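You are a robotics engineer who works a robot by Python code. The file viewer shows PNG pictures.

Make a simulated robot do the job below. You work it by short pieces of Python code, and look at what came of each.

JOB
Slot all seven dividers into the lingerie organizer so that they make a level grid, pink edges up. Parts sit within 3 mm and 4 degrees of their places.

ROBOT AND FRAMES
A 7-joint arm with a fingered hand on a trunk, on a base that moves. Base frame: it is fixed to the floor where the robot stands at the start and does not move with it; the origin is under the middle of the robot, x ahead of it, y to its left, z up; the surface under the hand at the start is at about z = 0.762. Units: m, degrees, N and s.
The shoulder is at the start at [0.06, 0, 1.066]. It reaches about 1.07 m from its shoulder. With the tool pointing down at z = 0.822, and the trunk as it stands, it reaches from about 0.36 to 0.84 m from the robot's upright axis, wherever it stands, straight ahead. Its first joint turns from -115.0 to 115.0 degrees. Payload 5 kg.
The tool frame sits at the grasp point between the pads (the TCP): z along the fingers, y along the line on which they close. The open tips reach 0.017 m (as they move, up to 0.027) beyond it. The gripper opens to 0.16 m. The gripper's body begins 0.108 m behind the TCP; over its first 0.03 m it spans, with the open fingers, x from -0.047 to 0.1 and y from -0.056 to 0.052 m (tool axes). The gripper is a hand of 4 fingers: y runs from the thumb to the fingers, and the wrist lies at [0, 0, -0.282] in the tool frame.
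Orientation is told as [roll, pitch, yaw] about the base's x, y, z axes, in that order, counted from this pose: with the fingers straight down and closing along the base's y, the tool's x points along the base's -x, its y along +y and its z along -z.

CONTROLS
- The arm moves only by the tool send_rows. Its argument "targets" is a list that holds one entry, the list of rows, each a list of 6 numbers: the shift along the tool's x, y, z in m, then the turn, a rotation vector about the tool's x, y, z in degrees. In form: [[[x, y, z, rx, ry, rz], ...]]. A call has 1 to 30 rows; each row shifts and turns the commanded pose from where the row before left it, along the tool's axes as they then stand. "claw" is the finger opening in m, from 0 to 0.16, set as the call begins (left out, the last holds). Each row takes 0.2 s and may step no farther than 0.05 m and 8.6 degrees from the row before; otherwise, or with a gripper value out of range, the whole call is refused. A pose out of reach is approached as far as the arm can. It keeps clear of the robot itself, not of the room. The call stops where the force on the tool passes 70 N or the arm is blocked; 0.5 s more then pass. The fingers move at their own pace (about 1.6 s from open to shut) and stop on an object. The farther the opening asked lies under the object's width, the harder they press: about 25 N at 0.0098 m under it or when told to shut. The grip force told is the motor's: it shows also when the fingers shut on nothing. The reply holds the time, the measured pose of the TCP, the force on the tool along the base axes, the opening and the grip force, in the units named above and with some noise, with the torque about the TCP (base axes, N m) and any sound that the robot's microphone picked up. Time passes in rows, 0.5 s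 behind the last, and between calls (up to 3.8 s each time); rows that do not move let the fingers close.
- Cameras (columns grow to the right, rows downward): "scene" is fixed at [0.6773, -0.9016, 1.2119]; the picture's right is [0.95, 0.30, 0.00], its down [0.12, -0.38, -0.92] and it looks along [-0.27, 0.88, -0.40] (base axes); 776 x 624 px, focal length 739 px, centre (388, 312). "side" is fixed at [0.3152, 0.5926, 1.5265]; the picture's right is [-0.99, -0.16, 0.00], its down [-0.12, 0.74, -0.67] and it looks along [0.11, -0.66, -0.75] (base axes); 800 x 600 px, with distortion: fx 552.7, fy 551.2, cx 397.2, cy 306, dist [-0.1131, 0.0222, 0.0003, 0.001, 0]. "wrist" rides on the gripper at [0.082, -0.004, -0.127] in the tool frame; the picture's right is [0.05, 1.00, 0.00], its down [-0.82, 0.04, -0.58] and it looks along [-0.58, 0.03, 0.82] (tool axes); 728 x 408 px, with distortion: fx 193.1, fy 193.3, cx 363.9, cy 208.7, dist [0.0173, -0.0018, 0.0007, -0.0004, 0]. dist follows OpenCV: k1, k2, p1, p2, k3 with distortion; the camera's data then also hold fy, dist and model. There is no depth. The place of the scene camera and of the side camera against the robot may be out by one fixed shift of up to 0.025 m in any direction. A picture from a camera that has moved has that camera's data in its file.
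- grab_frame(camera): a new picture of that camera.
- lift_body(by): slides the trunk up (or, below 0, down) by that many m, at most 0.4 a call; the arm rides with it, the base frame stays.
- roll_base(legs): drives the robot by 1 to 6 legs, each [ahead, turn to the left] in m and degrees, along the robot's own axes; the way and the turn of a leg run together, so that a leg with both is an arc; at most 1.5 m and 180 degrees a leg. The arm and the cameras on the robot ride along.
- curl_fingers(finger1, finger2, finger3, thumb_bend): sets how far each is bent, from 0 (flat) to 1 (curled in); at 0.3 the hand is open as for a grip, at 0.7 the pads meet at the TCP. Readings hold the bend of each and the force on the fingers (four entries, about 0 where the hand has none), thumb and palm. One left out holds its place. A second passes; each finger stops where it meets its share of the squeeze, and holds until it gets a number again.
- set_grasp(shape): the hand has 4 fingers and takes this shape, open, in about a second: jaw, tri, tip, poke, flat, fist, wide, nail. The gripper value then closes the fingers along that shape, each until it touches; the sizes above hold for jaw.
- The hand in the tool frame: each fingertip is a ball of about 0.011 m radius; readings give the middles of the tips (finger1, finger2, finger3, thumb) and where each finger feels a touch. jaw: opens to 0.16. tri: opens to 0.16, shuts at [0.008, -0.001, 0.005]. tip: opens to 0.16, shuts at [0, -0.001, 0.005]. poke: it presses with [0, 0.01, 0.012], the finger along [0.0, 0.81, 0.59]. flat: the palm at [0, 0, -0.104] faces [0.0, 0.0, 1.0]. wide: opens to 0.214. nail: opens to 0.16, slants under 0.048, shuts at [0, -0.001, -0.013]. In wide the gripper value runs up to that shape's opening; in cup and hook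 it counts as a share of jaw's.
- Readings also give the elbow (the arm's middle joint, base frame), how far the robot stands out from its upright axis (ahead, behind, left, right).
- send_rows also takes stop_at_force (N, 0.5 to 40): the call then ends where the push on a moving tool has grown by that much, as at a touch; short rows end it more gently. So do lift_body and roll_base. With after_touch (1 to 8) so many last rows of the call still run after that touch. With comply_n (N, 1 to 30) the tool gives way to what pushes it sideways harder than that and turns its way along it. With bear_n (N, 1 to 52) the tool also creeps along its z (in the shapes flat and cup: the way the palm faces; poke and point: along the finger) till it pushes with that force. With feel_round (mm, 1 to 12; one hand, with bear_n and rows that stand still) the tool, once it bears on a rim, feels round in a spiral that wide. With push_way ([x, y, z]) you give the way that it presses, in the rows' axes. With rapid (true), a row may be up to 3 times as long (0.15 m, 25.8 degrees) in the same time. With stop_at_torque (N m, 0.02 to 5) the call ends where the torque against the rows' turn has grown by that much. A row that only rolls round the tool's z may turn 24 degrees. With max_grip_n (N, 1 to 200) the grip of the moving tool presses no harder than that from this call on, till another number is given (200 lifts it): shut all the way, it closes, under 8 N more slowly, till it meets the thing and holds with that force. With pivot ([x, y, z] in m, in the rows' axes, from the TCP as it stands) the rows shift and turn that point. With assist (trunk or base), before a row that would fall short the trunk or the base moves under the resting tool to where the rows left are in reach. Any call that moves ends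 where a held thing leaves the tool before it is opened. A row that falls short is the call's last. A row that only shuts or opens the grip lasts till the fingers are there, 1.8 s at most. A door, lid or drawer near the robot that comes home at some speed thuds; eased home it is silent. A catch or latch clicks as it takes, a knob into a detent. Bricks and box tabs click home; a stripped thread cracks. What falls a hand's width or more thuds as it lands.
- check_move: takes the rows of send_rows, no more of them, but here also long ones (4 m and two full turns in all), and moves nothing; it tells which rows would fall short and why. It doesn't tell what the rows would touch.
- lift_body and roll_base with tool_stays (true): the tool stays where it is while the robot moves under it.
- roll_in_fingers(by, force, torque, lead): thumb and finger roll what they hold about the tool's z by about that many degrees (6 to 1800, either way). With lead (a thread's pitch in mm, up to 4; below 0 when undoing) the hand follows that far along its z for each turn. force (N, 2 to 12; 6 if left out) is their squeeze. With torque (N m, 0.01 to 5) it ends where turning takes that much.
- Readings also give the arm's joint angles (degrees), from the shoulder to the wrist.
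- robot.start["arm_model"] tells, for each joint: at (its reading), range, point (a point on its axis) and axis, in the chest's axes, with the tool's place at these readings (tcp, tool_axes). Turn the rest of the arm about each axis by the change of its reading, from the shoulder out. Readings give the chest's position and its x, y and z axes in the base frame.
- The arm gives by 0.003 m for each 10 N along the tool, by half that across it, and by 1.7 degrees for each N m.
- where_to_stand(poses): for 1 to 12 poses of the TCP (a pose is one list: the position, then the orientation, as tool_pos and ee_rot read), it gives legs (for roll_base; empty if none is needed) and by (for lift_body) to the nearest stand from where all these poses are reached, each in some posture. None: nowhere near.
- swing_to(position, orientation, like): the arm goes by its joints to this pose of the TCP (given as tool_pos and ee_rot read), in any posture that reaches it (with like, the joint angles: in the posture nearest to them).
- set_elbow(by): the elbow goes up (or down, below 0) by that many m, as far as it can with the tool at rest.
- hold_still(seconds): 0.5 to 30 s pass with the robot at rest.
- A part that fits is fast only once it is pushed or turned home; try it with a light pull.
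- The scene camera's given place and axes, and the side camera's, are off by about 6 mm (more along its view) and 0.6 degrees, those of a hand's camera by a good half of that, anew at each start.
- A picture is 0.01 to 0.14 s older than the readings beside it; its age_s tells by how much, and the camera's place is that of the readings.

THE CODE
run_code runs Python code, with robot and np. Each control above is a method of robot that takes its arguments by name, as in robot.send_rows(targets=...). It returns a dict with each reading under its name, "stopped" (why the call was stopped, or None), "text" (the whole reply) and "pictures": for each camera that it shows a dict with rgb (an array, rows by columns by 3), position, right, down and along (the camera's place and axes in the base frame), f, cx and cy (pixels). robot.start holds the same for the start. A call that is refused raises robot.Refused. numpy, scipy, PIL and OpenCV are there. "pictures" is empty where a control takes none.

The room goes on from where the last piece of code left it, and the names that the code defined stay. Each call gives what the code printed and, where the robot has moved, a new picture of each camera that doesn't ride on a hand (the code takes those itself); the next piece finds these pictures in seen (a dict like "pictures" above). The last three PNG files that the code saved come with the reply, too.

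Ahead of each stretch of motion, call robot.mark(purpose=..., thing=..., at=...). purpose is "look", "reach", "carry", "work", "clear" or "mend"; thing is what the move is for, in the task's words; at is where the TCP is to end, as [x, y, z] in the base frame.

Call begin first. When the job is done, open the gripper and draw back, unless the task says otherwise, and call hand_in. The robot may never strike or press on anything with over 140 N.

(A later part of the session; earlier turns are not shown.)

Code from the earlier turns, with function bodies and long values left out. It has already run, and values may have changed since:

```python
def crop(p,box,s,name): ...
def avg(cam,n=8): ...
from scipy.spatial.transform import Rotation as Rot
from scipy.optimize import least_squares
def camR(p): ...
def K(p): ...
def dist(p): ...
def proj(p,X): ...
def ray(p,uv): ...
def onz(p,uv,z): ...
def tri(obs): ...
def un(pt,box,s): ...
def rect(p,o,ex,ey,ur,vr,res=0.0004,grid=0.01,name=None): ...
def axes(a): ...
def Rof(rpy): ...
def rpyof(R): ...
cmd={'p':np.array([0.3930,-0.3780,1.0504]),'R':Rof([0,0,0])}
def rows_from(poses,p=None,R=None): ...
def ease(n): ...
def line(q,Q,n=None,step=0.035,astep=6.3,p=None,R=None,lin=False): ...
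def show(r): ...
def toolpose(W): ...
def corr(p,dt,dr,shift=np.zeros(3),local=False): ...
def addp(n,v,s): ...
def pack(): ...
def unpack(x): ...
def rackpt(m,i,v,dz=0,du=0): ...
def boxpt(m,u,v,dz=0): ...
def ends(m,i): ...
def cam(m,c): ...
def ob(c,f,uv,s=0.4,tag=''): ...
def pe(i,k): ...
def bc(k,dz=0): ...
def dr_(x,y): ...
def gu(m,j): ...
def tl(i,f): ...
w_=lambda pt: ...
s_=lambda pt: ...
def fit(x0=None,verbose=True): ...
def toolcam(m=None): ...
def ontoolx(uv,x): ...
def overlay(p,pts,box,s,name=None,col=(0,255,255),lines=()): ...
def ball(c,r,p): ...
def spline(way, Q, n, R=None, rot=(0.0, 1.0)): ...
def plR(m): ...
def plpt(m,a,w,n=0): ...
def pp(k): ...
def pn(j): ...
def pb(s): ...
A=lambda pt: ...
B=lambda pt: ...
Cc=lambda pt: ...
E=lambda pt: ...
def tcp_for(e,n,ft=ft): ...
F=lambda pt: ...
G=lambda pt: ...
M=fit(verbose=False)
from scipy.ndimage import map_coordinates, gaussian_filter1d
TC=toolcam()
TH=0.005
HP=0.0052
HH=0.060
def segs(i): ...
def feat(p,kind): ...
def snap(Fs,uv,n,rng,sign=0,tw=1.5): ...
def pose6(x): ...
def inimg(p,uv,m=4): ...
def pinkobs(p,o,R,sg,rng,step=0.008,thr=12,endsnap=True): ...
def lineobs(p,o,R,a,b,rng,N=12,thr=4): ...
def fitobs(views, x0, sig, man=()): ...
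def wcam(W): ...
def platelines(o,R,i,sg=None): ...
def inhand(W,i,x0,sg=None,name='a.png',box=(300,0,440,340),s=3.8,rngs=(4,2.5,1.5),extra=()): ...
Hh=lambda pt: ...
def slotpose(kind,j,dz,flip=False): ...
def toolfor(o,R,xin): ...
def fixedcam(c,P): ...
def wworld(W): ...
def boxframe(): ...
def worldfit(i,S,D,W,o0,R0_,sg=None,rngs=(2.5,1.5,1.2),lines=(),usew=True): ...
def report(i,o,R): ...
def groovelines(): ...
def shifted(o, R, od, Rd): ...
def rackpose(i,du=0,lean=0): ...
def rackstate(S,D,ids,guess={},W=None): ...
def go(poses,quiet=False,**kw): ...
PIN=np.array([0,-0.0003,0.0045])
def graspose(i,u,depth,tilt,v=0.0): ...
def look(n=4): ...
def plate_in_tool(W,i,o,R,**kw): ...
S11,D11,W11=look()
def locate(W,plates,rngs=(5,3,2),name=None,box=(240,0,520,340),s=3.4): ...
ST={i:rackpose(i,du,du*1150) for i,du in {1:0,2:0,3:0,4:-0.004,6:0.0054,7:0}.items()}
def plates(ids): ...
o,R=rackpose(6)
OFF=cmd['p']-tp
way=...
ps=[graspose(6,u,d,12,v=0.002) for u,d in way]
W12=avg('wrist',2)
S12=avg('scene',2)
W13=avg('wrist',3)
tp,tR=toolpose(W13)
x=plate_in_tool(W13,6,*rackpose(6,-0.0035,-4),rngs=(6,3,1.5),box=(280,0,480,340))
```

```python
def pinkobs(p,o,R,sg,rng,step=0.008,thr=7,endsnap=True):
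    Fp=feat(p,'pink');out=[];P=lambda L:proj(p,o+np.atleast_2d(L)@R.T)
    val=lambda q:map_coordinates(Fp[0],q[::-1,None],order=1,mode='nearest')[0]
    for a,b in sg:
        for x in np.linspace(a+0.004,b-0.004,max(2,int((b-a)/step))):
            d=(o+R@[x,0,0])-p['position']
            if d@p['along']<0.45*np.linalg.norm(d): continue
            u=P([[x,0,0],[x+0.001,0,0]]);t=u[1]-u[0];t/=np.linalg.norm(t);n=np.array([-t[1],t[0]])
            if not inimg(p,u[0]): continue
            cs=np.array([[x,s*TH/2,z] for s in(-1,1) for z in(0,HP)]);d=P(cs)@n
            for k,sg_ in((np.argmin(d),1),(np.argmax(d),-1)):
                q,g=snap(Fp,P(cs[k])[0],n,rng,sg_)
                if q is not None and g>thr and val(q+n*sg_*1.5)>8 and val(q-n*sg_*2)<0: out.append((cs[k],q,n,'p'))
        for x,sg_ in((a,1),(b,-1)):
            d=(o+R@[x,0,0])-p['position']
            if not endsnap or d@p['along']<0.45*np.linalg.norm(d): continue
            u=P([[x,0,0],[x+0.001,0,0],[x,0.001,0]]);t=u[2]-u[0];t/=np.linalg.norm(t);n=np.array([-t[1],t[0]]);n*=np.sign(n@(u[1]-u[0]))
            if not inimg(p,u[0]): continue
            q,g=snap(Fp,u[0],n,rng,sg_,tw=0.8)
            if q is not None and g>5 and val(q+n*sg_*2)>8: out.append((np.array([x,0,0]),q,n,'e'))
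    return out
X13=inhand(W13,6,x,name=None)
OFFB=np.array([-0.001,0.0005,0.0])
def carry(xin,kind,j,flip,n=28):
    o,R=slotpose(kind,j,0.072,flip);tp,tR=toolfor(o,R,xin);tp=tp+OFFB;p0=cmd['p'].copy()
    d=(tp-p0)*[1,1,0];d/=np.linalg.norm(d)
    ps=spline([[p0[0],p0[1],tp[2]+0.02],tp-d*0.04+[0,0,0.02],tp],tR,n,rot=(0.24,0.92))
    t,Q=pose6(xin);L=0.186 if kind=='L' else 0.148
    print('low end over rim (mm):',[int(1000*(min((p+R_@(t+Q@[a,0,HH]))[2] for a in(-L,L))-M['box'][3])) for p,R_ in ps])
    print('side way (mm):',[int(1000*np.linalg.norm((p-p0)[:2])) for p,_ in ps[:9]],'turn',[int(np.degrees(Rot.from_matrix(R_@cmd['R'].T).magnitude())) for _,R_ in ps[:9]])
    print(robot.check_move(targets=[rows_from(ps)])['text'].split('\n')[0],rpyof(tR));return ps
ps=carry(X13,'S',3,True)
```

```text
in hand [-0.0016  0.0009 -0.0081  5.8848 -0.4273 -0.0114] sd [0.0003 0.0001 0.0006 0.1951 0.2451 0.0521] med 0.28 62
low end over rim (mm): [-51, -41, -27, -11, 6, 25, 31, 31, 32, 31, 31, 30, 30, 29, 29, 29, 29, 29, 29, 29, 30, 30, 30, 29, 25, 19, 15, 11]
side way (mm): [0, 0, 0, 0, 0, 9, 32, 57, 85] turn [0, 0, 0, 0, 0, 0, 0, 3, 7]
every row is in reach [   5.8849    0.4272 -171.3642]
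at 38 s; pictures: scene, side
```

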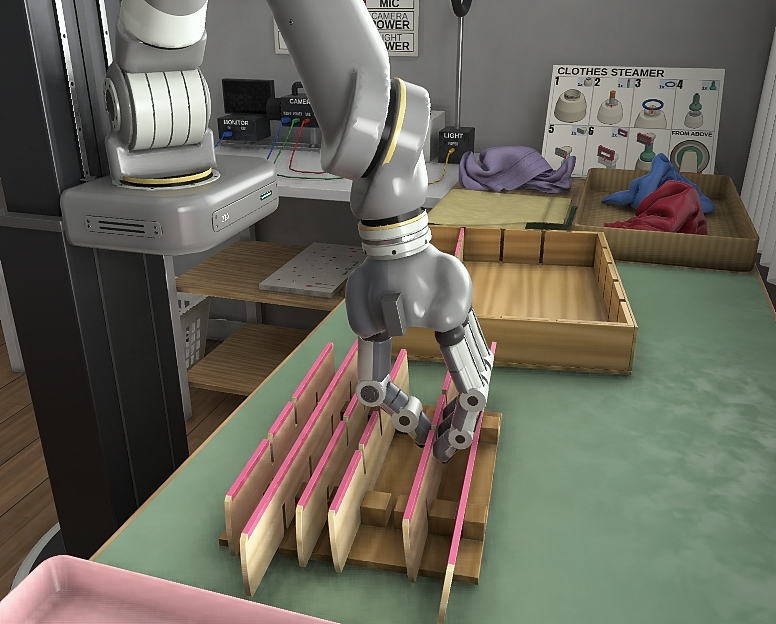

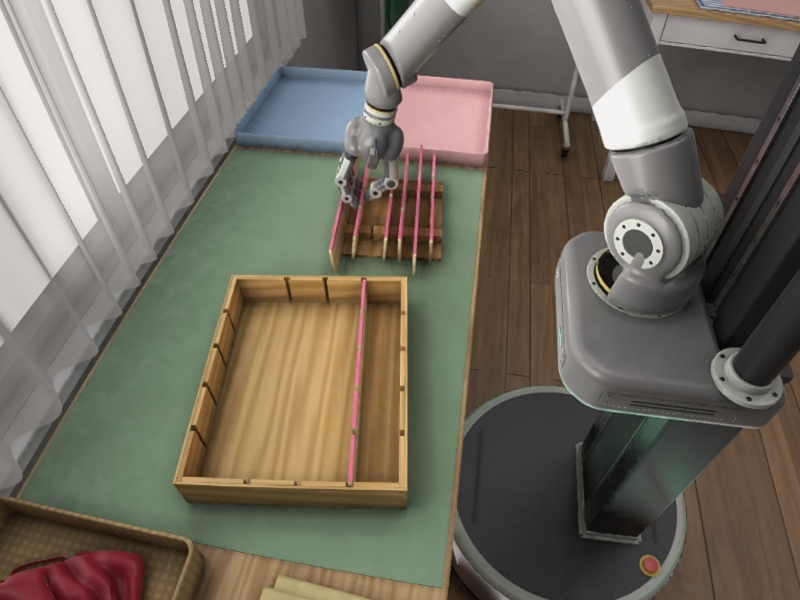

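```python
robot.mark(purpose='carry',thing='first short divider',at=[float(v) for v in ps[-1][0]-[0,0,0.072]])
r=go(ps)
def measure(i,xin,n=5,lines=()):
    S,D,W=look(n);x=inhand(W,i,xin,name=None)
    tp,tR=toolpose(W);t,Q=pose6(x);o,R=tp+tR@t,tR@Q;print('by wrist');report(i,o,R)
    o,R=worldfit(i,S,D,W,o,R,lines=lines);report(i,o,R);return S,D,W,x,o,R
S14,D14,W14,X14,o,R=measure(6,X13)
overlay(fixedcam('S',S14),[],(395,170,635,300),6,'a.png',lines=platelines(o,R,6))
overlay(fixedcam('D',D14),[],(170,370,420,510),6,'b.png',lines=platelines(o,R,6)+groovelines())
overlay(wworld(W14),[],(260,0,480,340),4,'c.png',lines=groovelines())
```

```text
stopped None; time_s 44.2; tool_pos [0.5188, 0.2477, 0.8917]; ee_rot [5.8, 0.5, -171.3]; wrist_force [-1.0, 0.2, -0.5]; moment [-0.02, 0.01, -0.03]; gripper_width 0.0016; finger_force 20.5; finger forces [5.8, 6.0, 5.6, 0.0, 17.5, 0.0]; fingertips [[0.0301, 0.01, 0.0066], [-0.0005, 0.0103, 0.0059], [-0.03, 0.0104, 0.0061], [0.0001, -0.0128, 0.0034]]; joint angles [-31.3, 25.8, 0.0, 104.6, -23.3, 60.3, 101.0]; 
  TEXT: ['touch: [[0.0304, 0.0013, 0.0038], [0.0005, 0.0022, 0.0049], [-0.03, 0.0017, 0.0049], [-0.0005, -0.0033, 0.0038]]', "joints allow a turn about the tool's z of: [180.0, -300.0]"]
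in hand [-0.0017  0.001  -0.0081  6.9847 -0.1958 -0.4417] sd [0.0003 0.0001 0.0007 0.165  0.2796 0.055 ] med 0.17 63
by wrist
top [array([-145.1,  108.5,   70.6]), array([  0.5, 109.9,  71.2]), array([146.1, 111.4,  71.9])]
bot [array([-144.8,  109.7,   10.6]), array([  0.8, 111.1,  11.3]), array([146.3, 112.5,  11.9])]
world fit [ 0.0011 -0.0003  0.001  -0.0155  0.2999 -0.028  -0.0008 -0.0004  0.0014] [30, 40, 63] med 0.2
top [array([-144. ,  108.8,   68.9]), array([  1.6, 110.3,  70.3]), array([147.1, 111.7,  71.7])]
bot [array([-143.4,  110. ,    8.9]), array([  2.1, 111.4,  10.3]), array([147.7, 112.9,  11.7])]
at 44 s; pictures: scene, side, a.png, b.png, c.png
```

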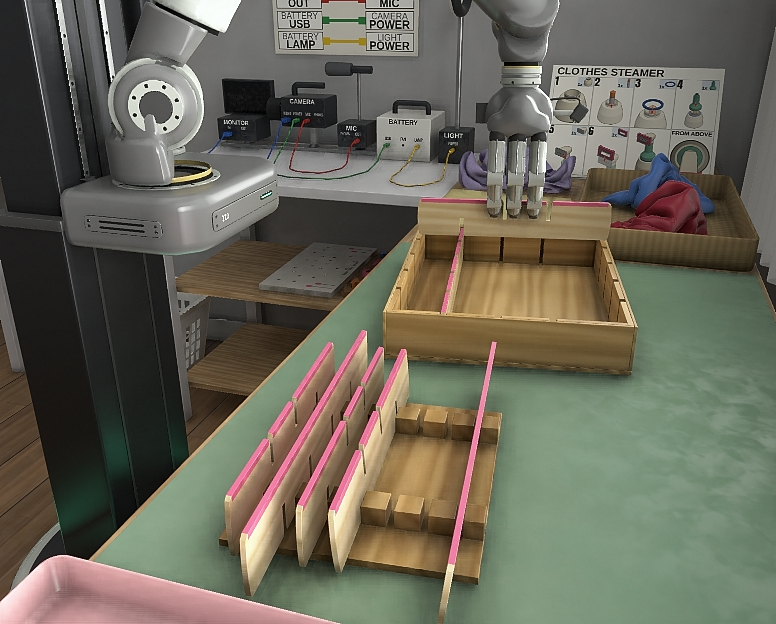

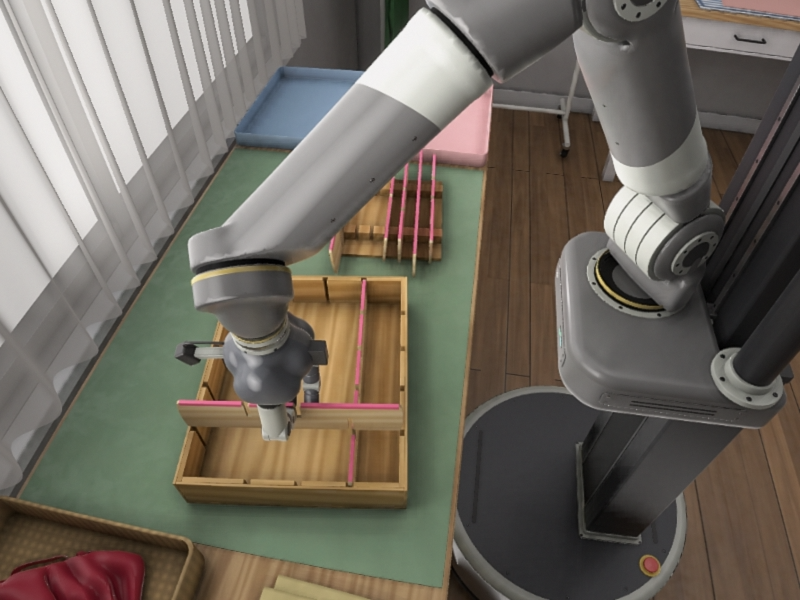

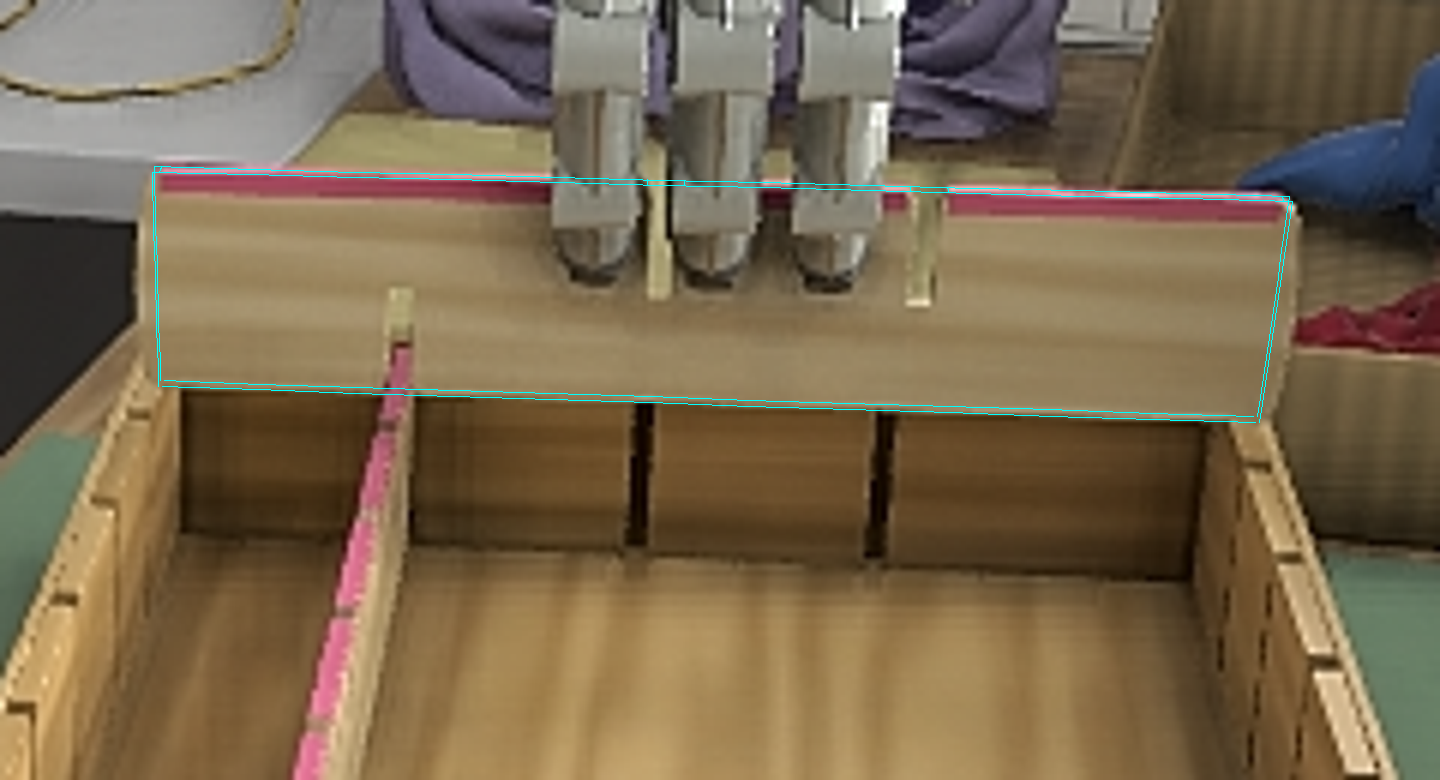

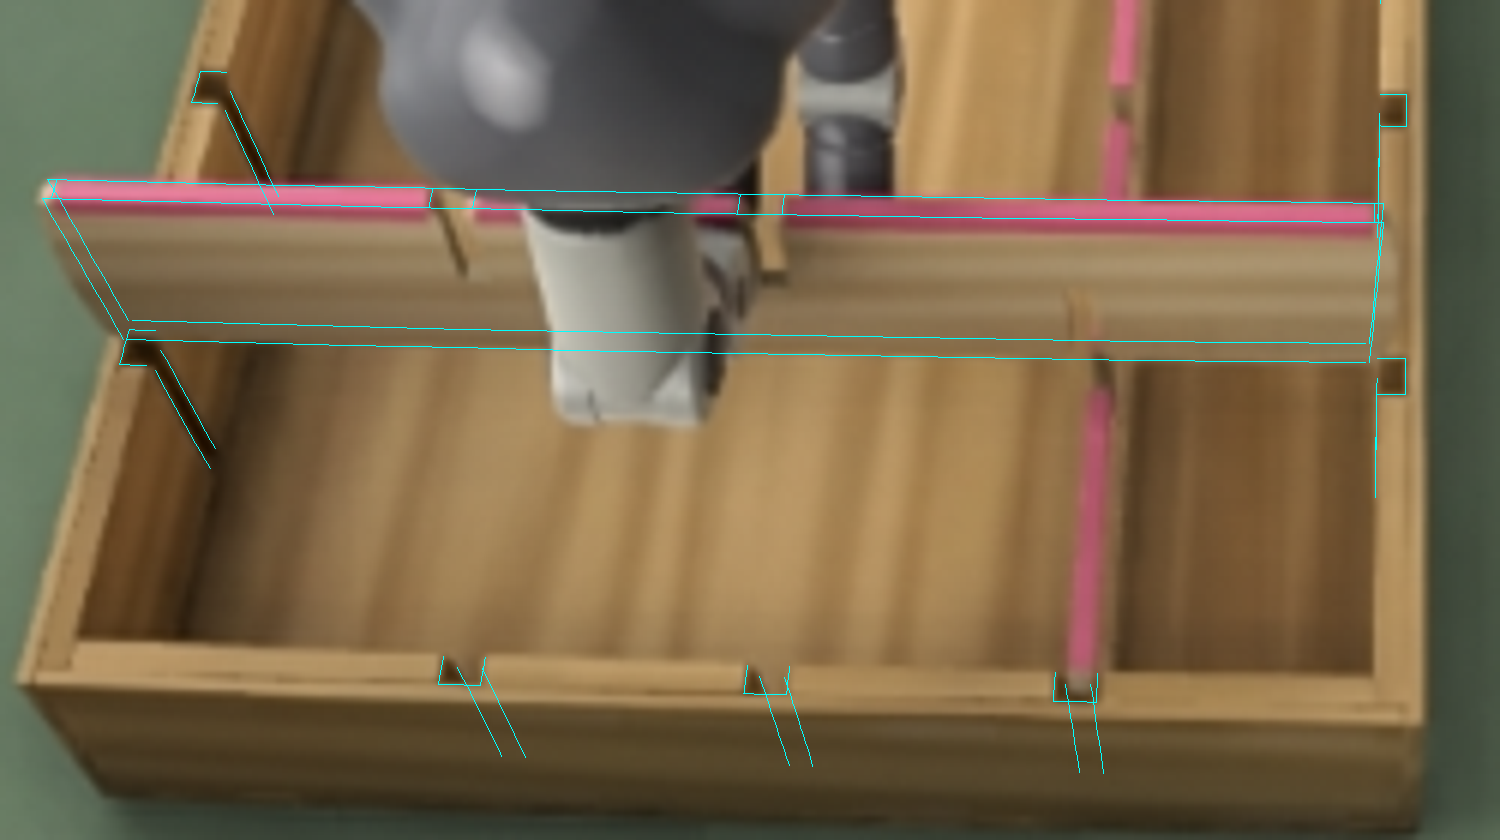

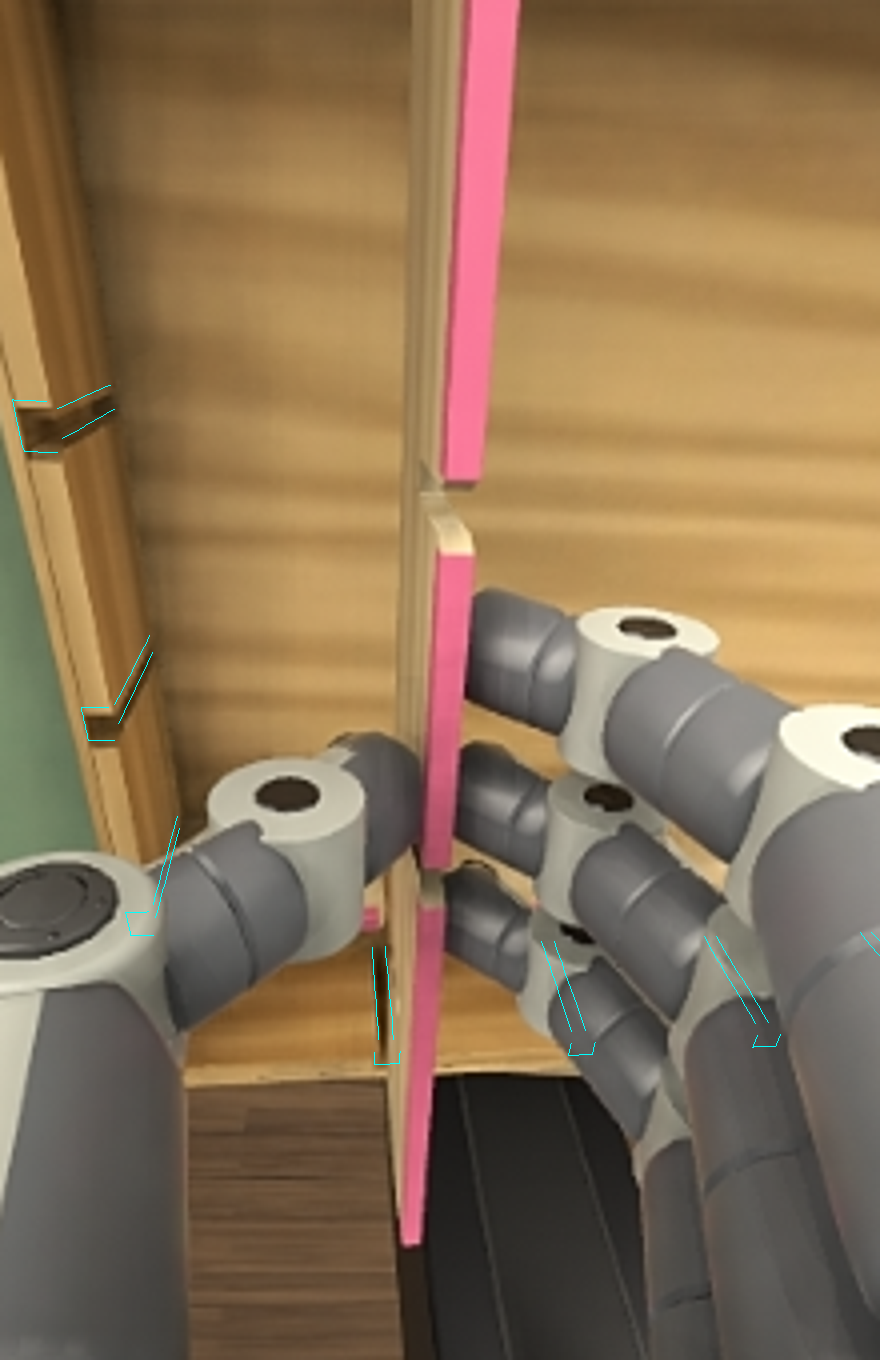

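```python
o5,R5=worldfit(5,S11,D11,None,*slotpose('L',0,0),usew=False);report(5,o5,R5)
def insert(o,R,kind,j,flip,du=0,dv=0,final=-0.001,force=5,n=13):
    od,Rd=slotpose(kind,j,0.064,flip);b0,B=boxframe();od=od+B@[du,dv,0]
    a,Ra=shifted(o,R,od,Rd);b=a-[0,0,0.064-final]
    return go(line(a,Ra,n=2,lin=True)+line(b,Ra,n=n,p=a,R=Ra,lin=True),stop_at_force=force)
r=insert(o,R,'S',3,True,du=0.0002,dv=-0.0003)
S15,D15,W15,X15,o,R=measure(6,X14,n=3)
crop(S15,(395,200,635,330),6,'a.png');crop(D15,(170,370,420,510),6,'b.png');crop(W15,(260,0,480,340),3.5,'c.png')
```

```text
world fit [-0.0006 -0.0007 -0.      1.6397 -0.1682  0.0452  0.      0.      0.    ] [8, 57] med 0.22
top [array([ -80.8, -186.1,    0.6]), array([-80.7,  -0.6,   0. ]), array([-80.5, 184.9,  -0.5])]
bot [array([ -82.5, -186.3,  -59.4]), array([-82.4,  -0.8, -59.9]), array([-82.2, 184.7, -60.5])]
stopped None; time_s 47.5; tool_pos [0.5179, 0.2469, 0.8204]; ee_rot [7.0, -0.2, -172.1]; wrist_force [-0.7, -0.5, 2.8]; moment [-0.01, -0.1, 0.0]; gripper_width 0.0014; finger_force 19.8; finger forces [5.7, 6.9, 5.6, 0.1, 18.2, 0.1]; fingertips [[0.0301, 0.01, 0.0066], [-0.0005, 0.0103, 0.0059], [-0.03, 0.0104, 0.0061], [0.0001, -0.0128, 0.0034]]; joint angles [-32.5, 32.9, -0.9, 105.6, -22.1, 52.1, 106.2]; 
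  TEXT: ['touch: [[0.0298, 0.0017, 0.0046], [0.0004, 0.0013, 0.0051], [-0.0303, 0.0022, 0.0051], [-0.0002, -0.0029, 0.0041]]', "joints allow a turn about the tool's z of: [160.0, -300.0]"]
in hand [-0.0019  0.0011 -0.0078  6.1112 -0.2497 -0.5542] sd [0.0004 0.0001 0.0007 0.1693 0.2767 0.0571] med 0.29 65
by wrist
top [array([-146.7,  110.4,    1.8]), array([ -1.2, 110. ,   0.7]), array([144.4, 109.5,  -0.5])]
bot [array([-147.2,  109.4,  -58.2]), array([ -1.6, 109. , -59.3]), array([143.9, 108.6, -60.5])]
world fit [ 0.0009 -0.0004  0.0006 -0.078   0.5202 -0.0696 -0.0005 -0.0004  0.0013] [28, 34, 65] med 0.3
top [array([-145.9,  110.6,   -0.2]), array([ -0.3, 110.4,   0. ]), array([145.3, 110.2,   0.2])]
bot [array([-145.8,  109.6,  -60.1]), array([ -0.2, 109.4, -59.9]), array([145.3, 109.1, -59.7])]
at 48 s; pictures: scene, side, a.png, b.png, c.png
```

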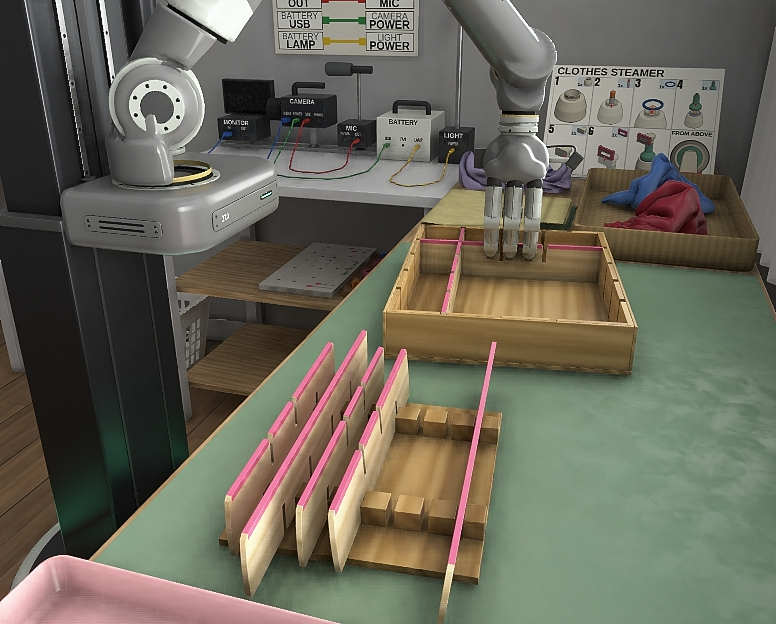

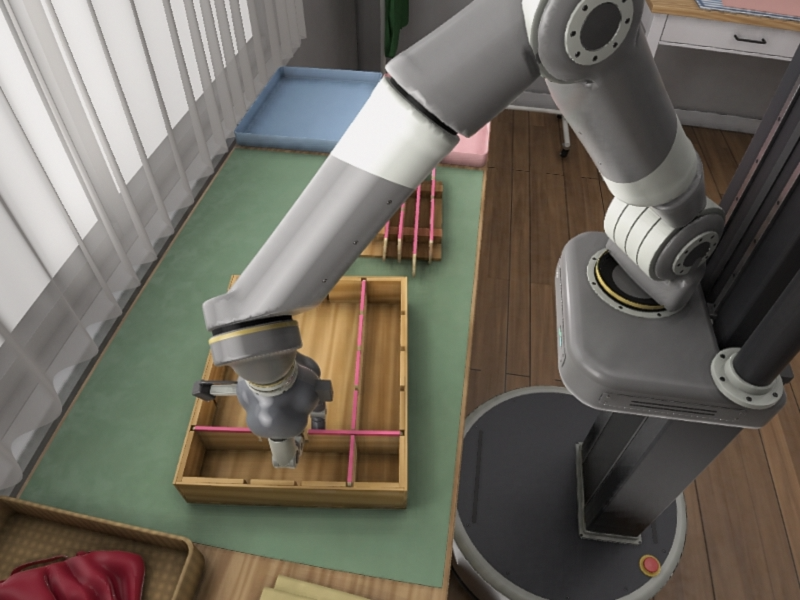

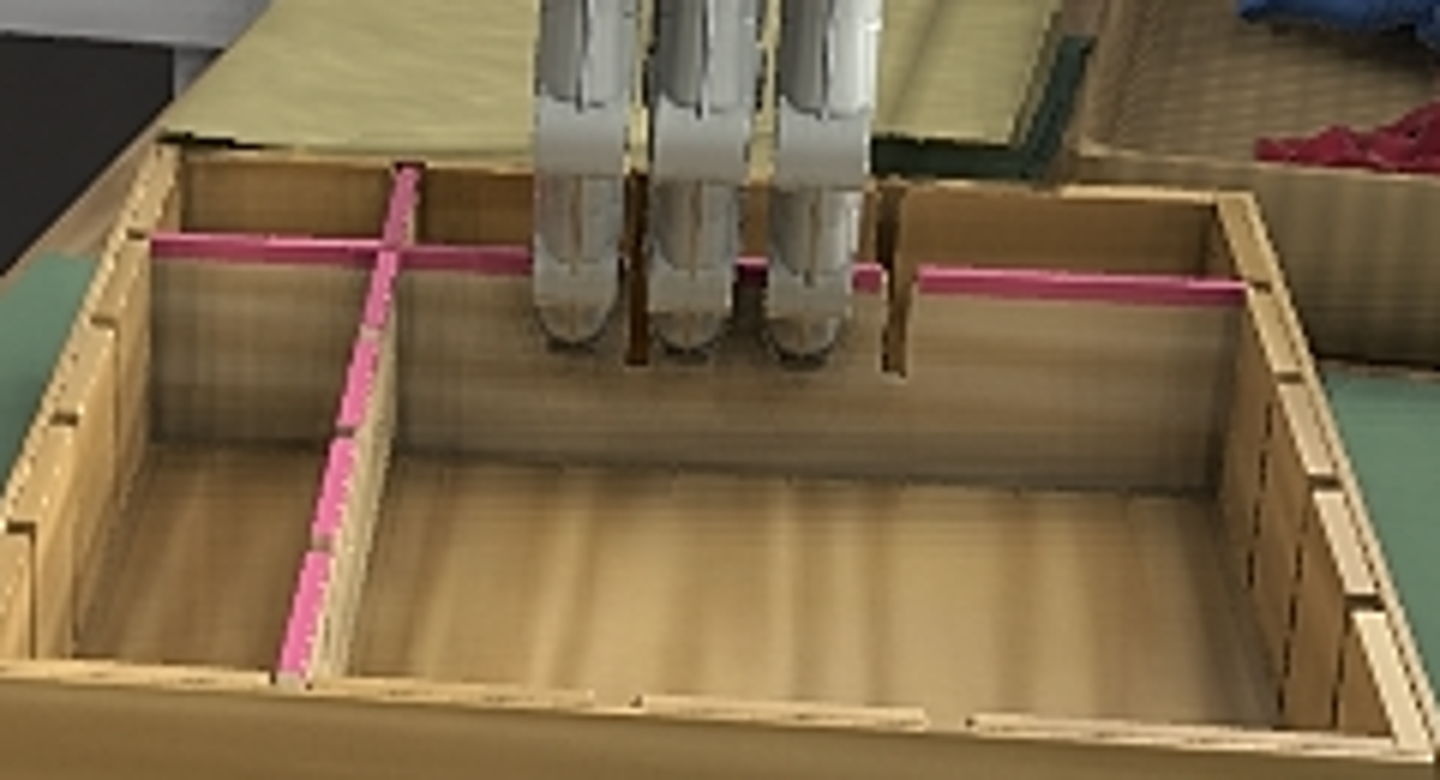

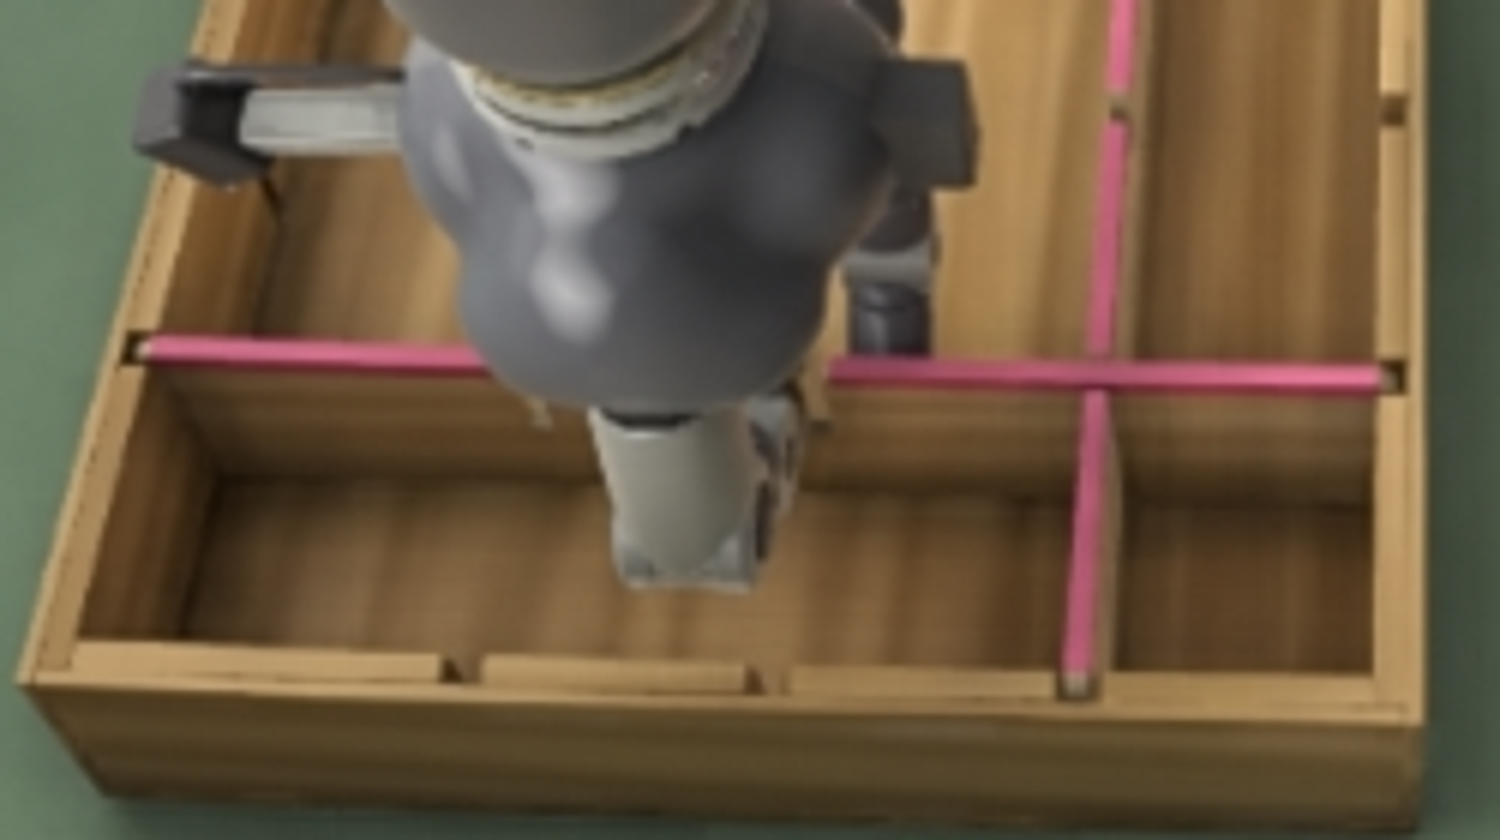

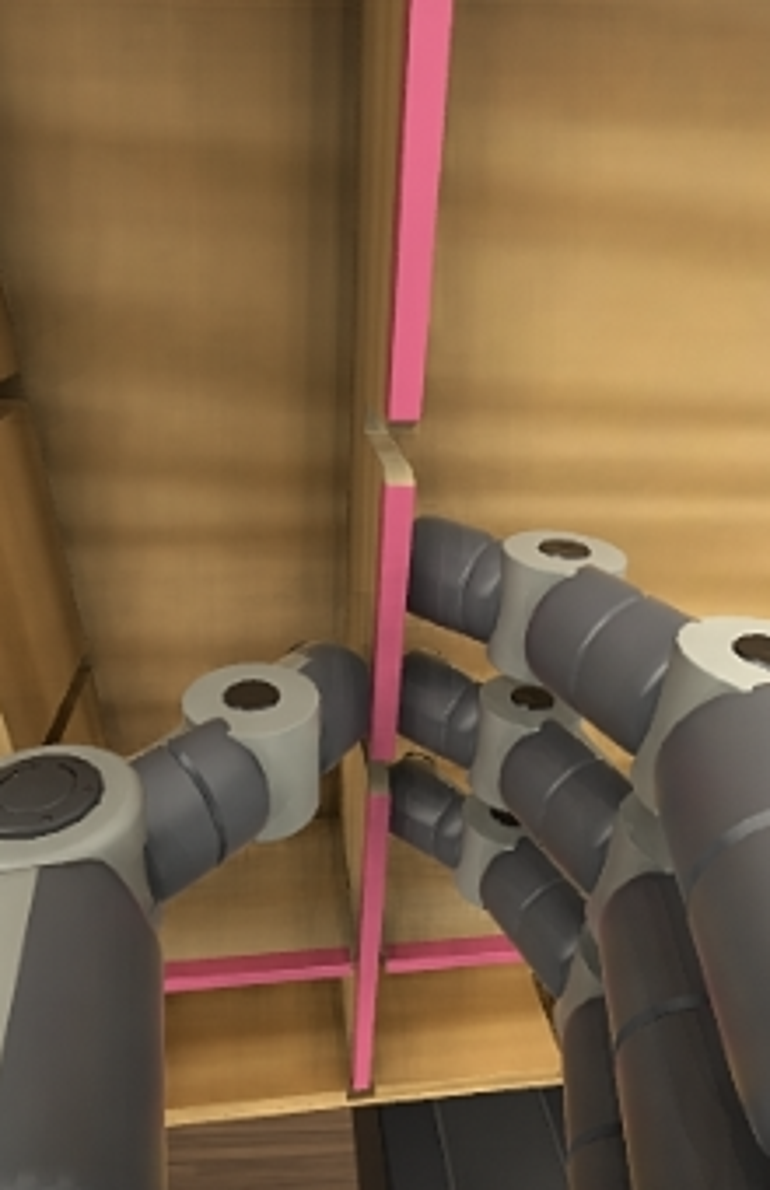

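```python
def release_and_reach(done,nxt,i,u,tilt,v,claw,n=26,hover=-0.022):
    global OFF
    OFF=np.array([-0.0023,0.0005,0.0006])
    hp,hR=graspose(i,u,hover,tilt,v=v);p0=cmd['p'].copy();d=(hp-p0)*[1,1,0];d/=np.linalg.norm(d)
    ps=[(p0,cmd['R'].copy())]+spline([[p0[0],p0[1],0.897],[hp[0]-d[0]*0.03,hp[1]-d[1]*0.03,0.89],hp],hR,n,rot=(0.2,0.92))
    t=robot.check_move(targets=[rows_from(ps)])['text'].split('\n')[0];assert t.startswith('every'),t
    k=next(k for k,(p,_) in enumerate(ps) if p[2]>0.872)+1
    robot.mark(purpose='clear',thing=done,at=[float(x) for x in ps[k-1][0]])
    go(ps[:k],claw=0.014,quiet=True)
    robot.mark(purpose='reach',thing=nxt,at=[float(hp[0]),float(hp[1]),0.824])
    return go(ps[k:],claw=claw)
r=release_and_reach('first short divider','second short divider',4,-0.002,1.5,-0.002,0.007)
S16,D16,W16=look()
ST[7]=rackpose(7,0.005,5.7)
tp,tR=locate(W16,plates([1,2,3,4]),name='a.png')
o,R=rackpose(4);print('pinch in rack',R.T@(tp+tR@PIN-o))
```

```text
stopped None; time_s 54.7; tool_pos [0.4803, -0.3217, 0.858]; ee_rot [1.6, 0.0, -84.3]; wrist_force [-0.4, -0.1, -0.1]; moment [-0.01, 0.01, 0.0]; gripper_width 0.007; finger_force 0.0; finger forces [0.0, 0.0, 0.1, 0.0, 0.1, 0.0]; fingertips [[0.0298, 0.0131, 0.005], [-0.0003, 0.0147, 0.0061], [-0.0304, 0.0142, 0.0059], [-0.0001, -0.0156, 0.004]]; joint angles [38.9, 28.0, 0.9, 107.0, -12.5, 51.1, -58.0]; 
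  TEXT: ["joints allow a turn about the tool's z of: [340.0, -140.0]"]
locate [ 0.0009  0.     -0.0004  0.1152  0.1471 -0.1193] 194 ends 12 med 0.18 cmd-tool [-0.0027  0.0015  0.0001] [-0.0043 -0.1466  0.2515]
pinch in rack [-0.003  -0.0017 -0.0225]
at 55 s; pictures: scene, side, a.png
```

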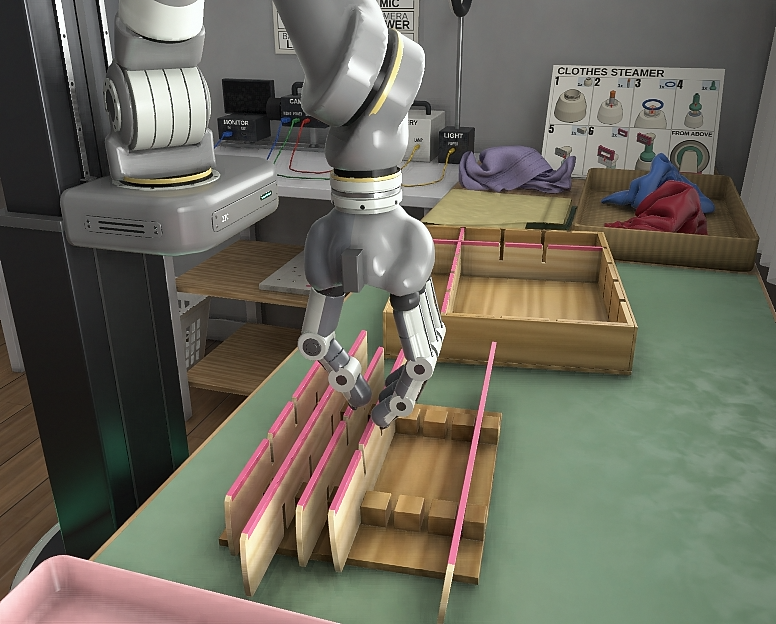

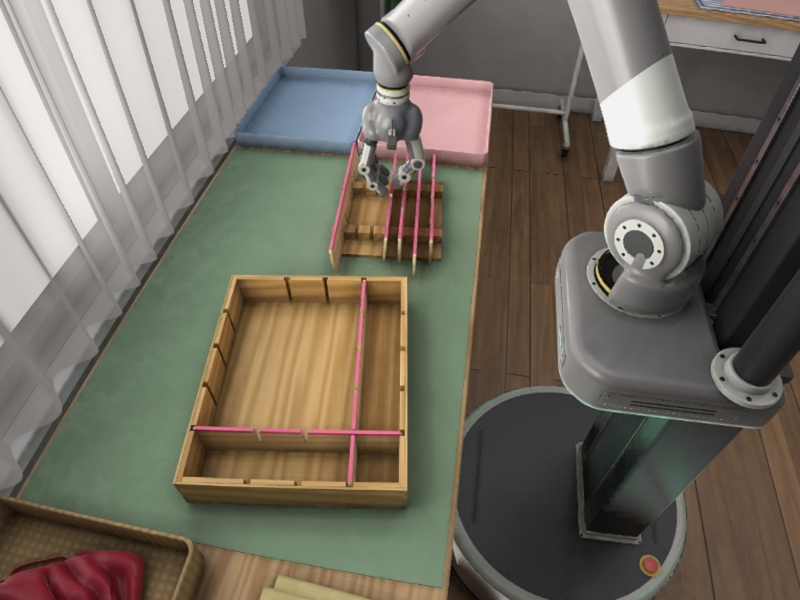

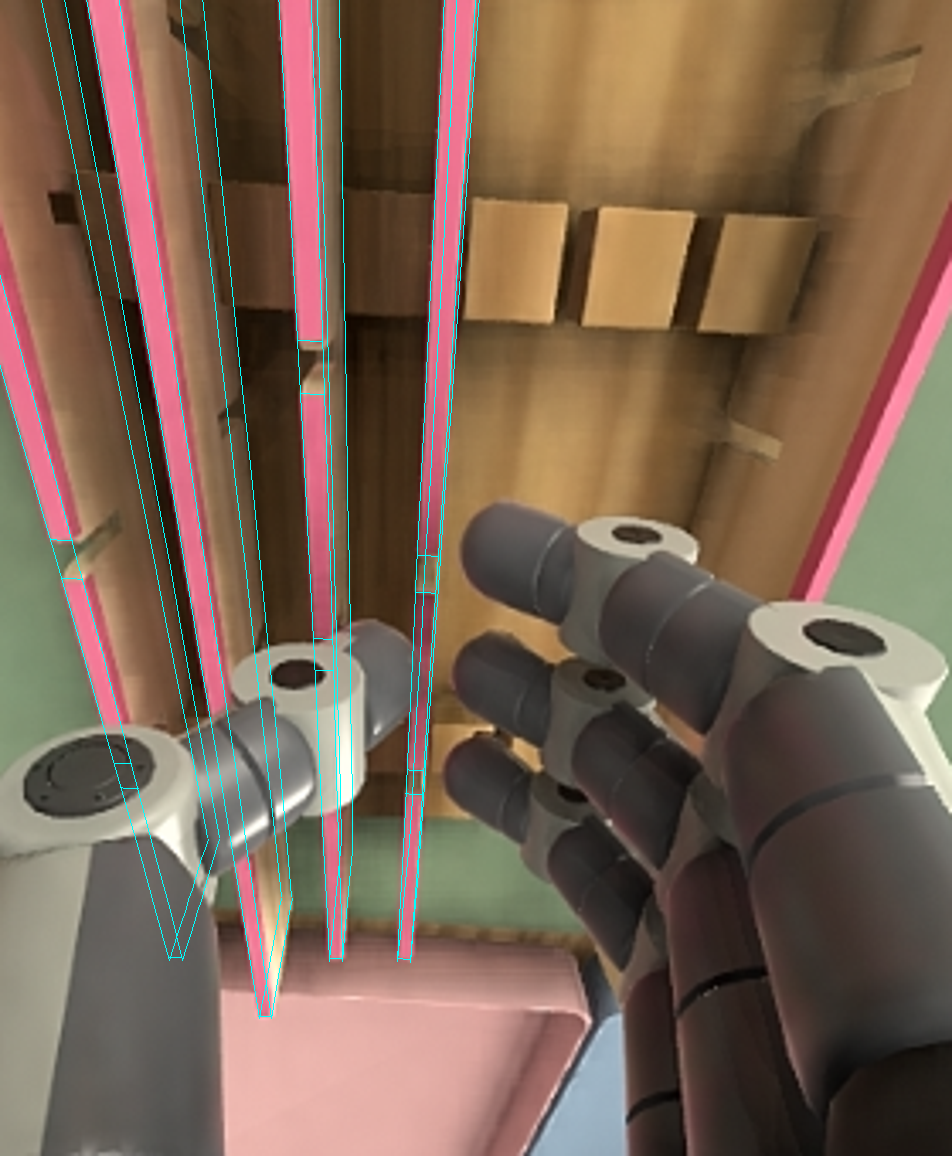

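```python
OFF=cmd['p']-tp
way=[(-0.0017,-0.017),(-0.0017,-0.012),(-0.0015,-0.007),(-0.0007,-0.003),(0.0008,0.001),(0.0024,0.0045),(0.0037,0.008),(0.0044,0.0105)]
r=go([graspose(4,u,d,1.5,v=-0.002) for u,d in way],stop_at_force=5)
if r['stopped'] is None and abs(r['wrist_force'][2])<3.5:
    r=go([(cmd['p'],cmd['R'])]*2,claw=0.0,max_grip_n=20)
S17,D17,W17=look(3)
X17=plate_in_tool(W17,4,*rackpose(4,0.0052,5.5),rngs=(6,3,1.5),box=(280,0,480,340))
crop(S17,(300,340,460,470),8,'b.png')
```

```text
stopped None; time_s 56.5; tool_pos [0.4855, -0.3203, 0.824]; ee_rot [1.6, -0.1, -84.3]; wrist_force [1.2, 0.5, 2.5]; moment [-0.01, 0.13, 0.0]; gripper_width 0.007; finger_force 0.0; finger forces [0.0, 0.0, 0.1, 0.1, 2.5, 0.0]; fingertips [[0.0298, 0.0131, 0.005], [-0.0003, 0.0147, 0.0061], [-0.0304, 0.0142, 0.0059], [-0.0001, -0.0156, 0.004]]; joint angles [38.3, 31.6, 0.9, 107.0, -11.4, 46.9, -56.1]; 
  TEXT: ['touch: [-, -, -, [0.0, -0.0387, -0.0055]]', "joints allow a turn about the tool's z of: [330.0, -150.0]"]
stopped None; time_s 57.6; tool_pos [0.4843, -0.32, 0.8238]; ee_rot [1.6, 0.0, -84.3]; wrist_force [-0.4, 0.8, 0.6]; moment [0.03, 0.03, -0.03]; gripper_width 0.0019; finger_force 20.0; finger forces [6.3, 5.6, 5.6, 0.0, 17.7, 0.0]; fingertips [[0.03, 0.0104, 0.0065], [-0.0002, 0.0098, 0.0057], [-0.0295, 0.0095, 0.0065], [-0.0003, -0.0128, 0.0033]]; joint angles [38.3, 31.7, 0.9, 107.0, -11.3, 46.7, -56.0]; 
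  TEXT: ['mean force: [0.25, -0.19, 0.96]', 'touch: [[0.0297, 0.0022, 0.0047], [0.0004, 0.0016, 0.0052], [-0.0303, 0.0024, 0.0055], [-0.0004, -0.0029, 0.005]]', "joints allow a turn about the tool's z of: [330.0, -150.0]"]
expected [ 0.0019  0.0022 -0.0069  7.0713  0.0596  0.0208]
in hand [-0.001   0.0016 -0.0027  8.4362 -1.2713  0.2933] sd [0.0011 0.0001 0.0017 0.2803 0.4949 0.0876] med 0.45 64
at 58 s; pictures: scene, side, a.png, b.png
```

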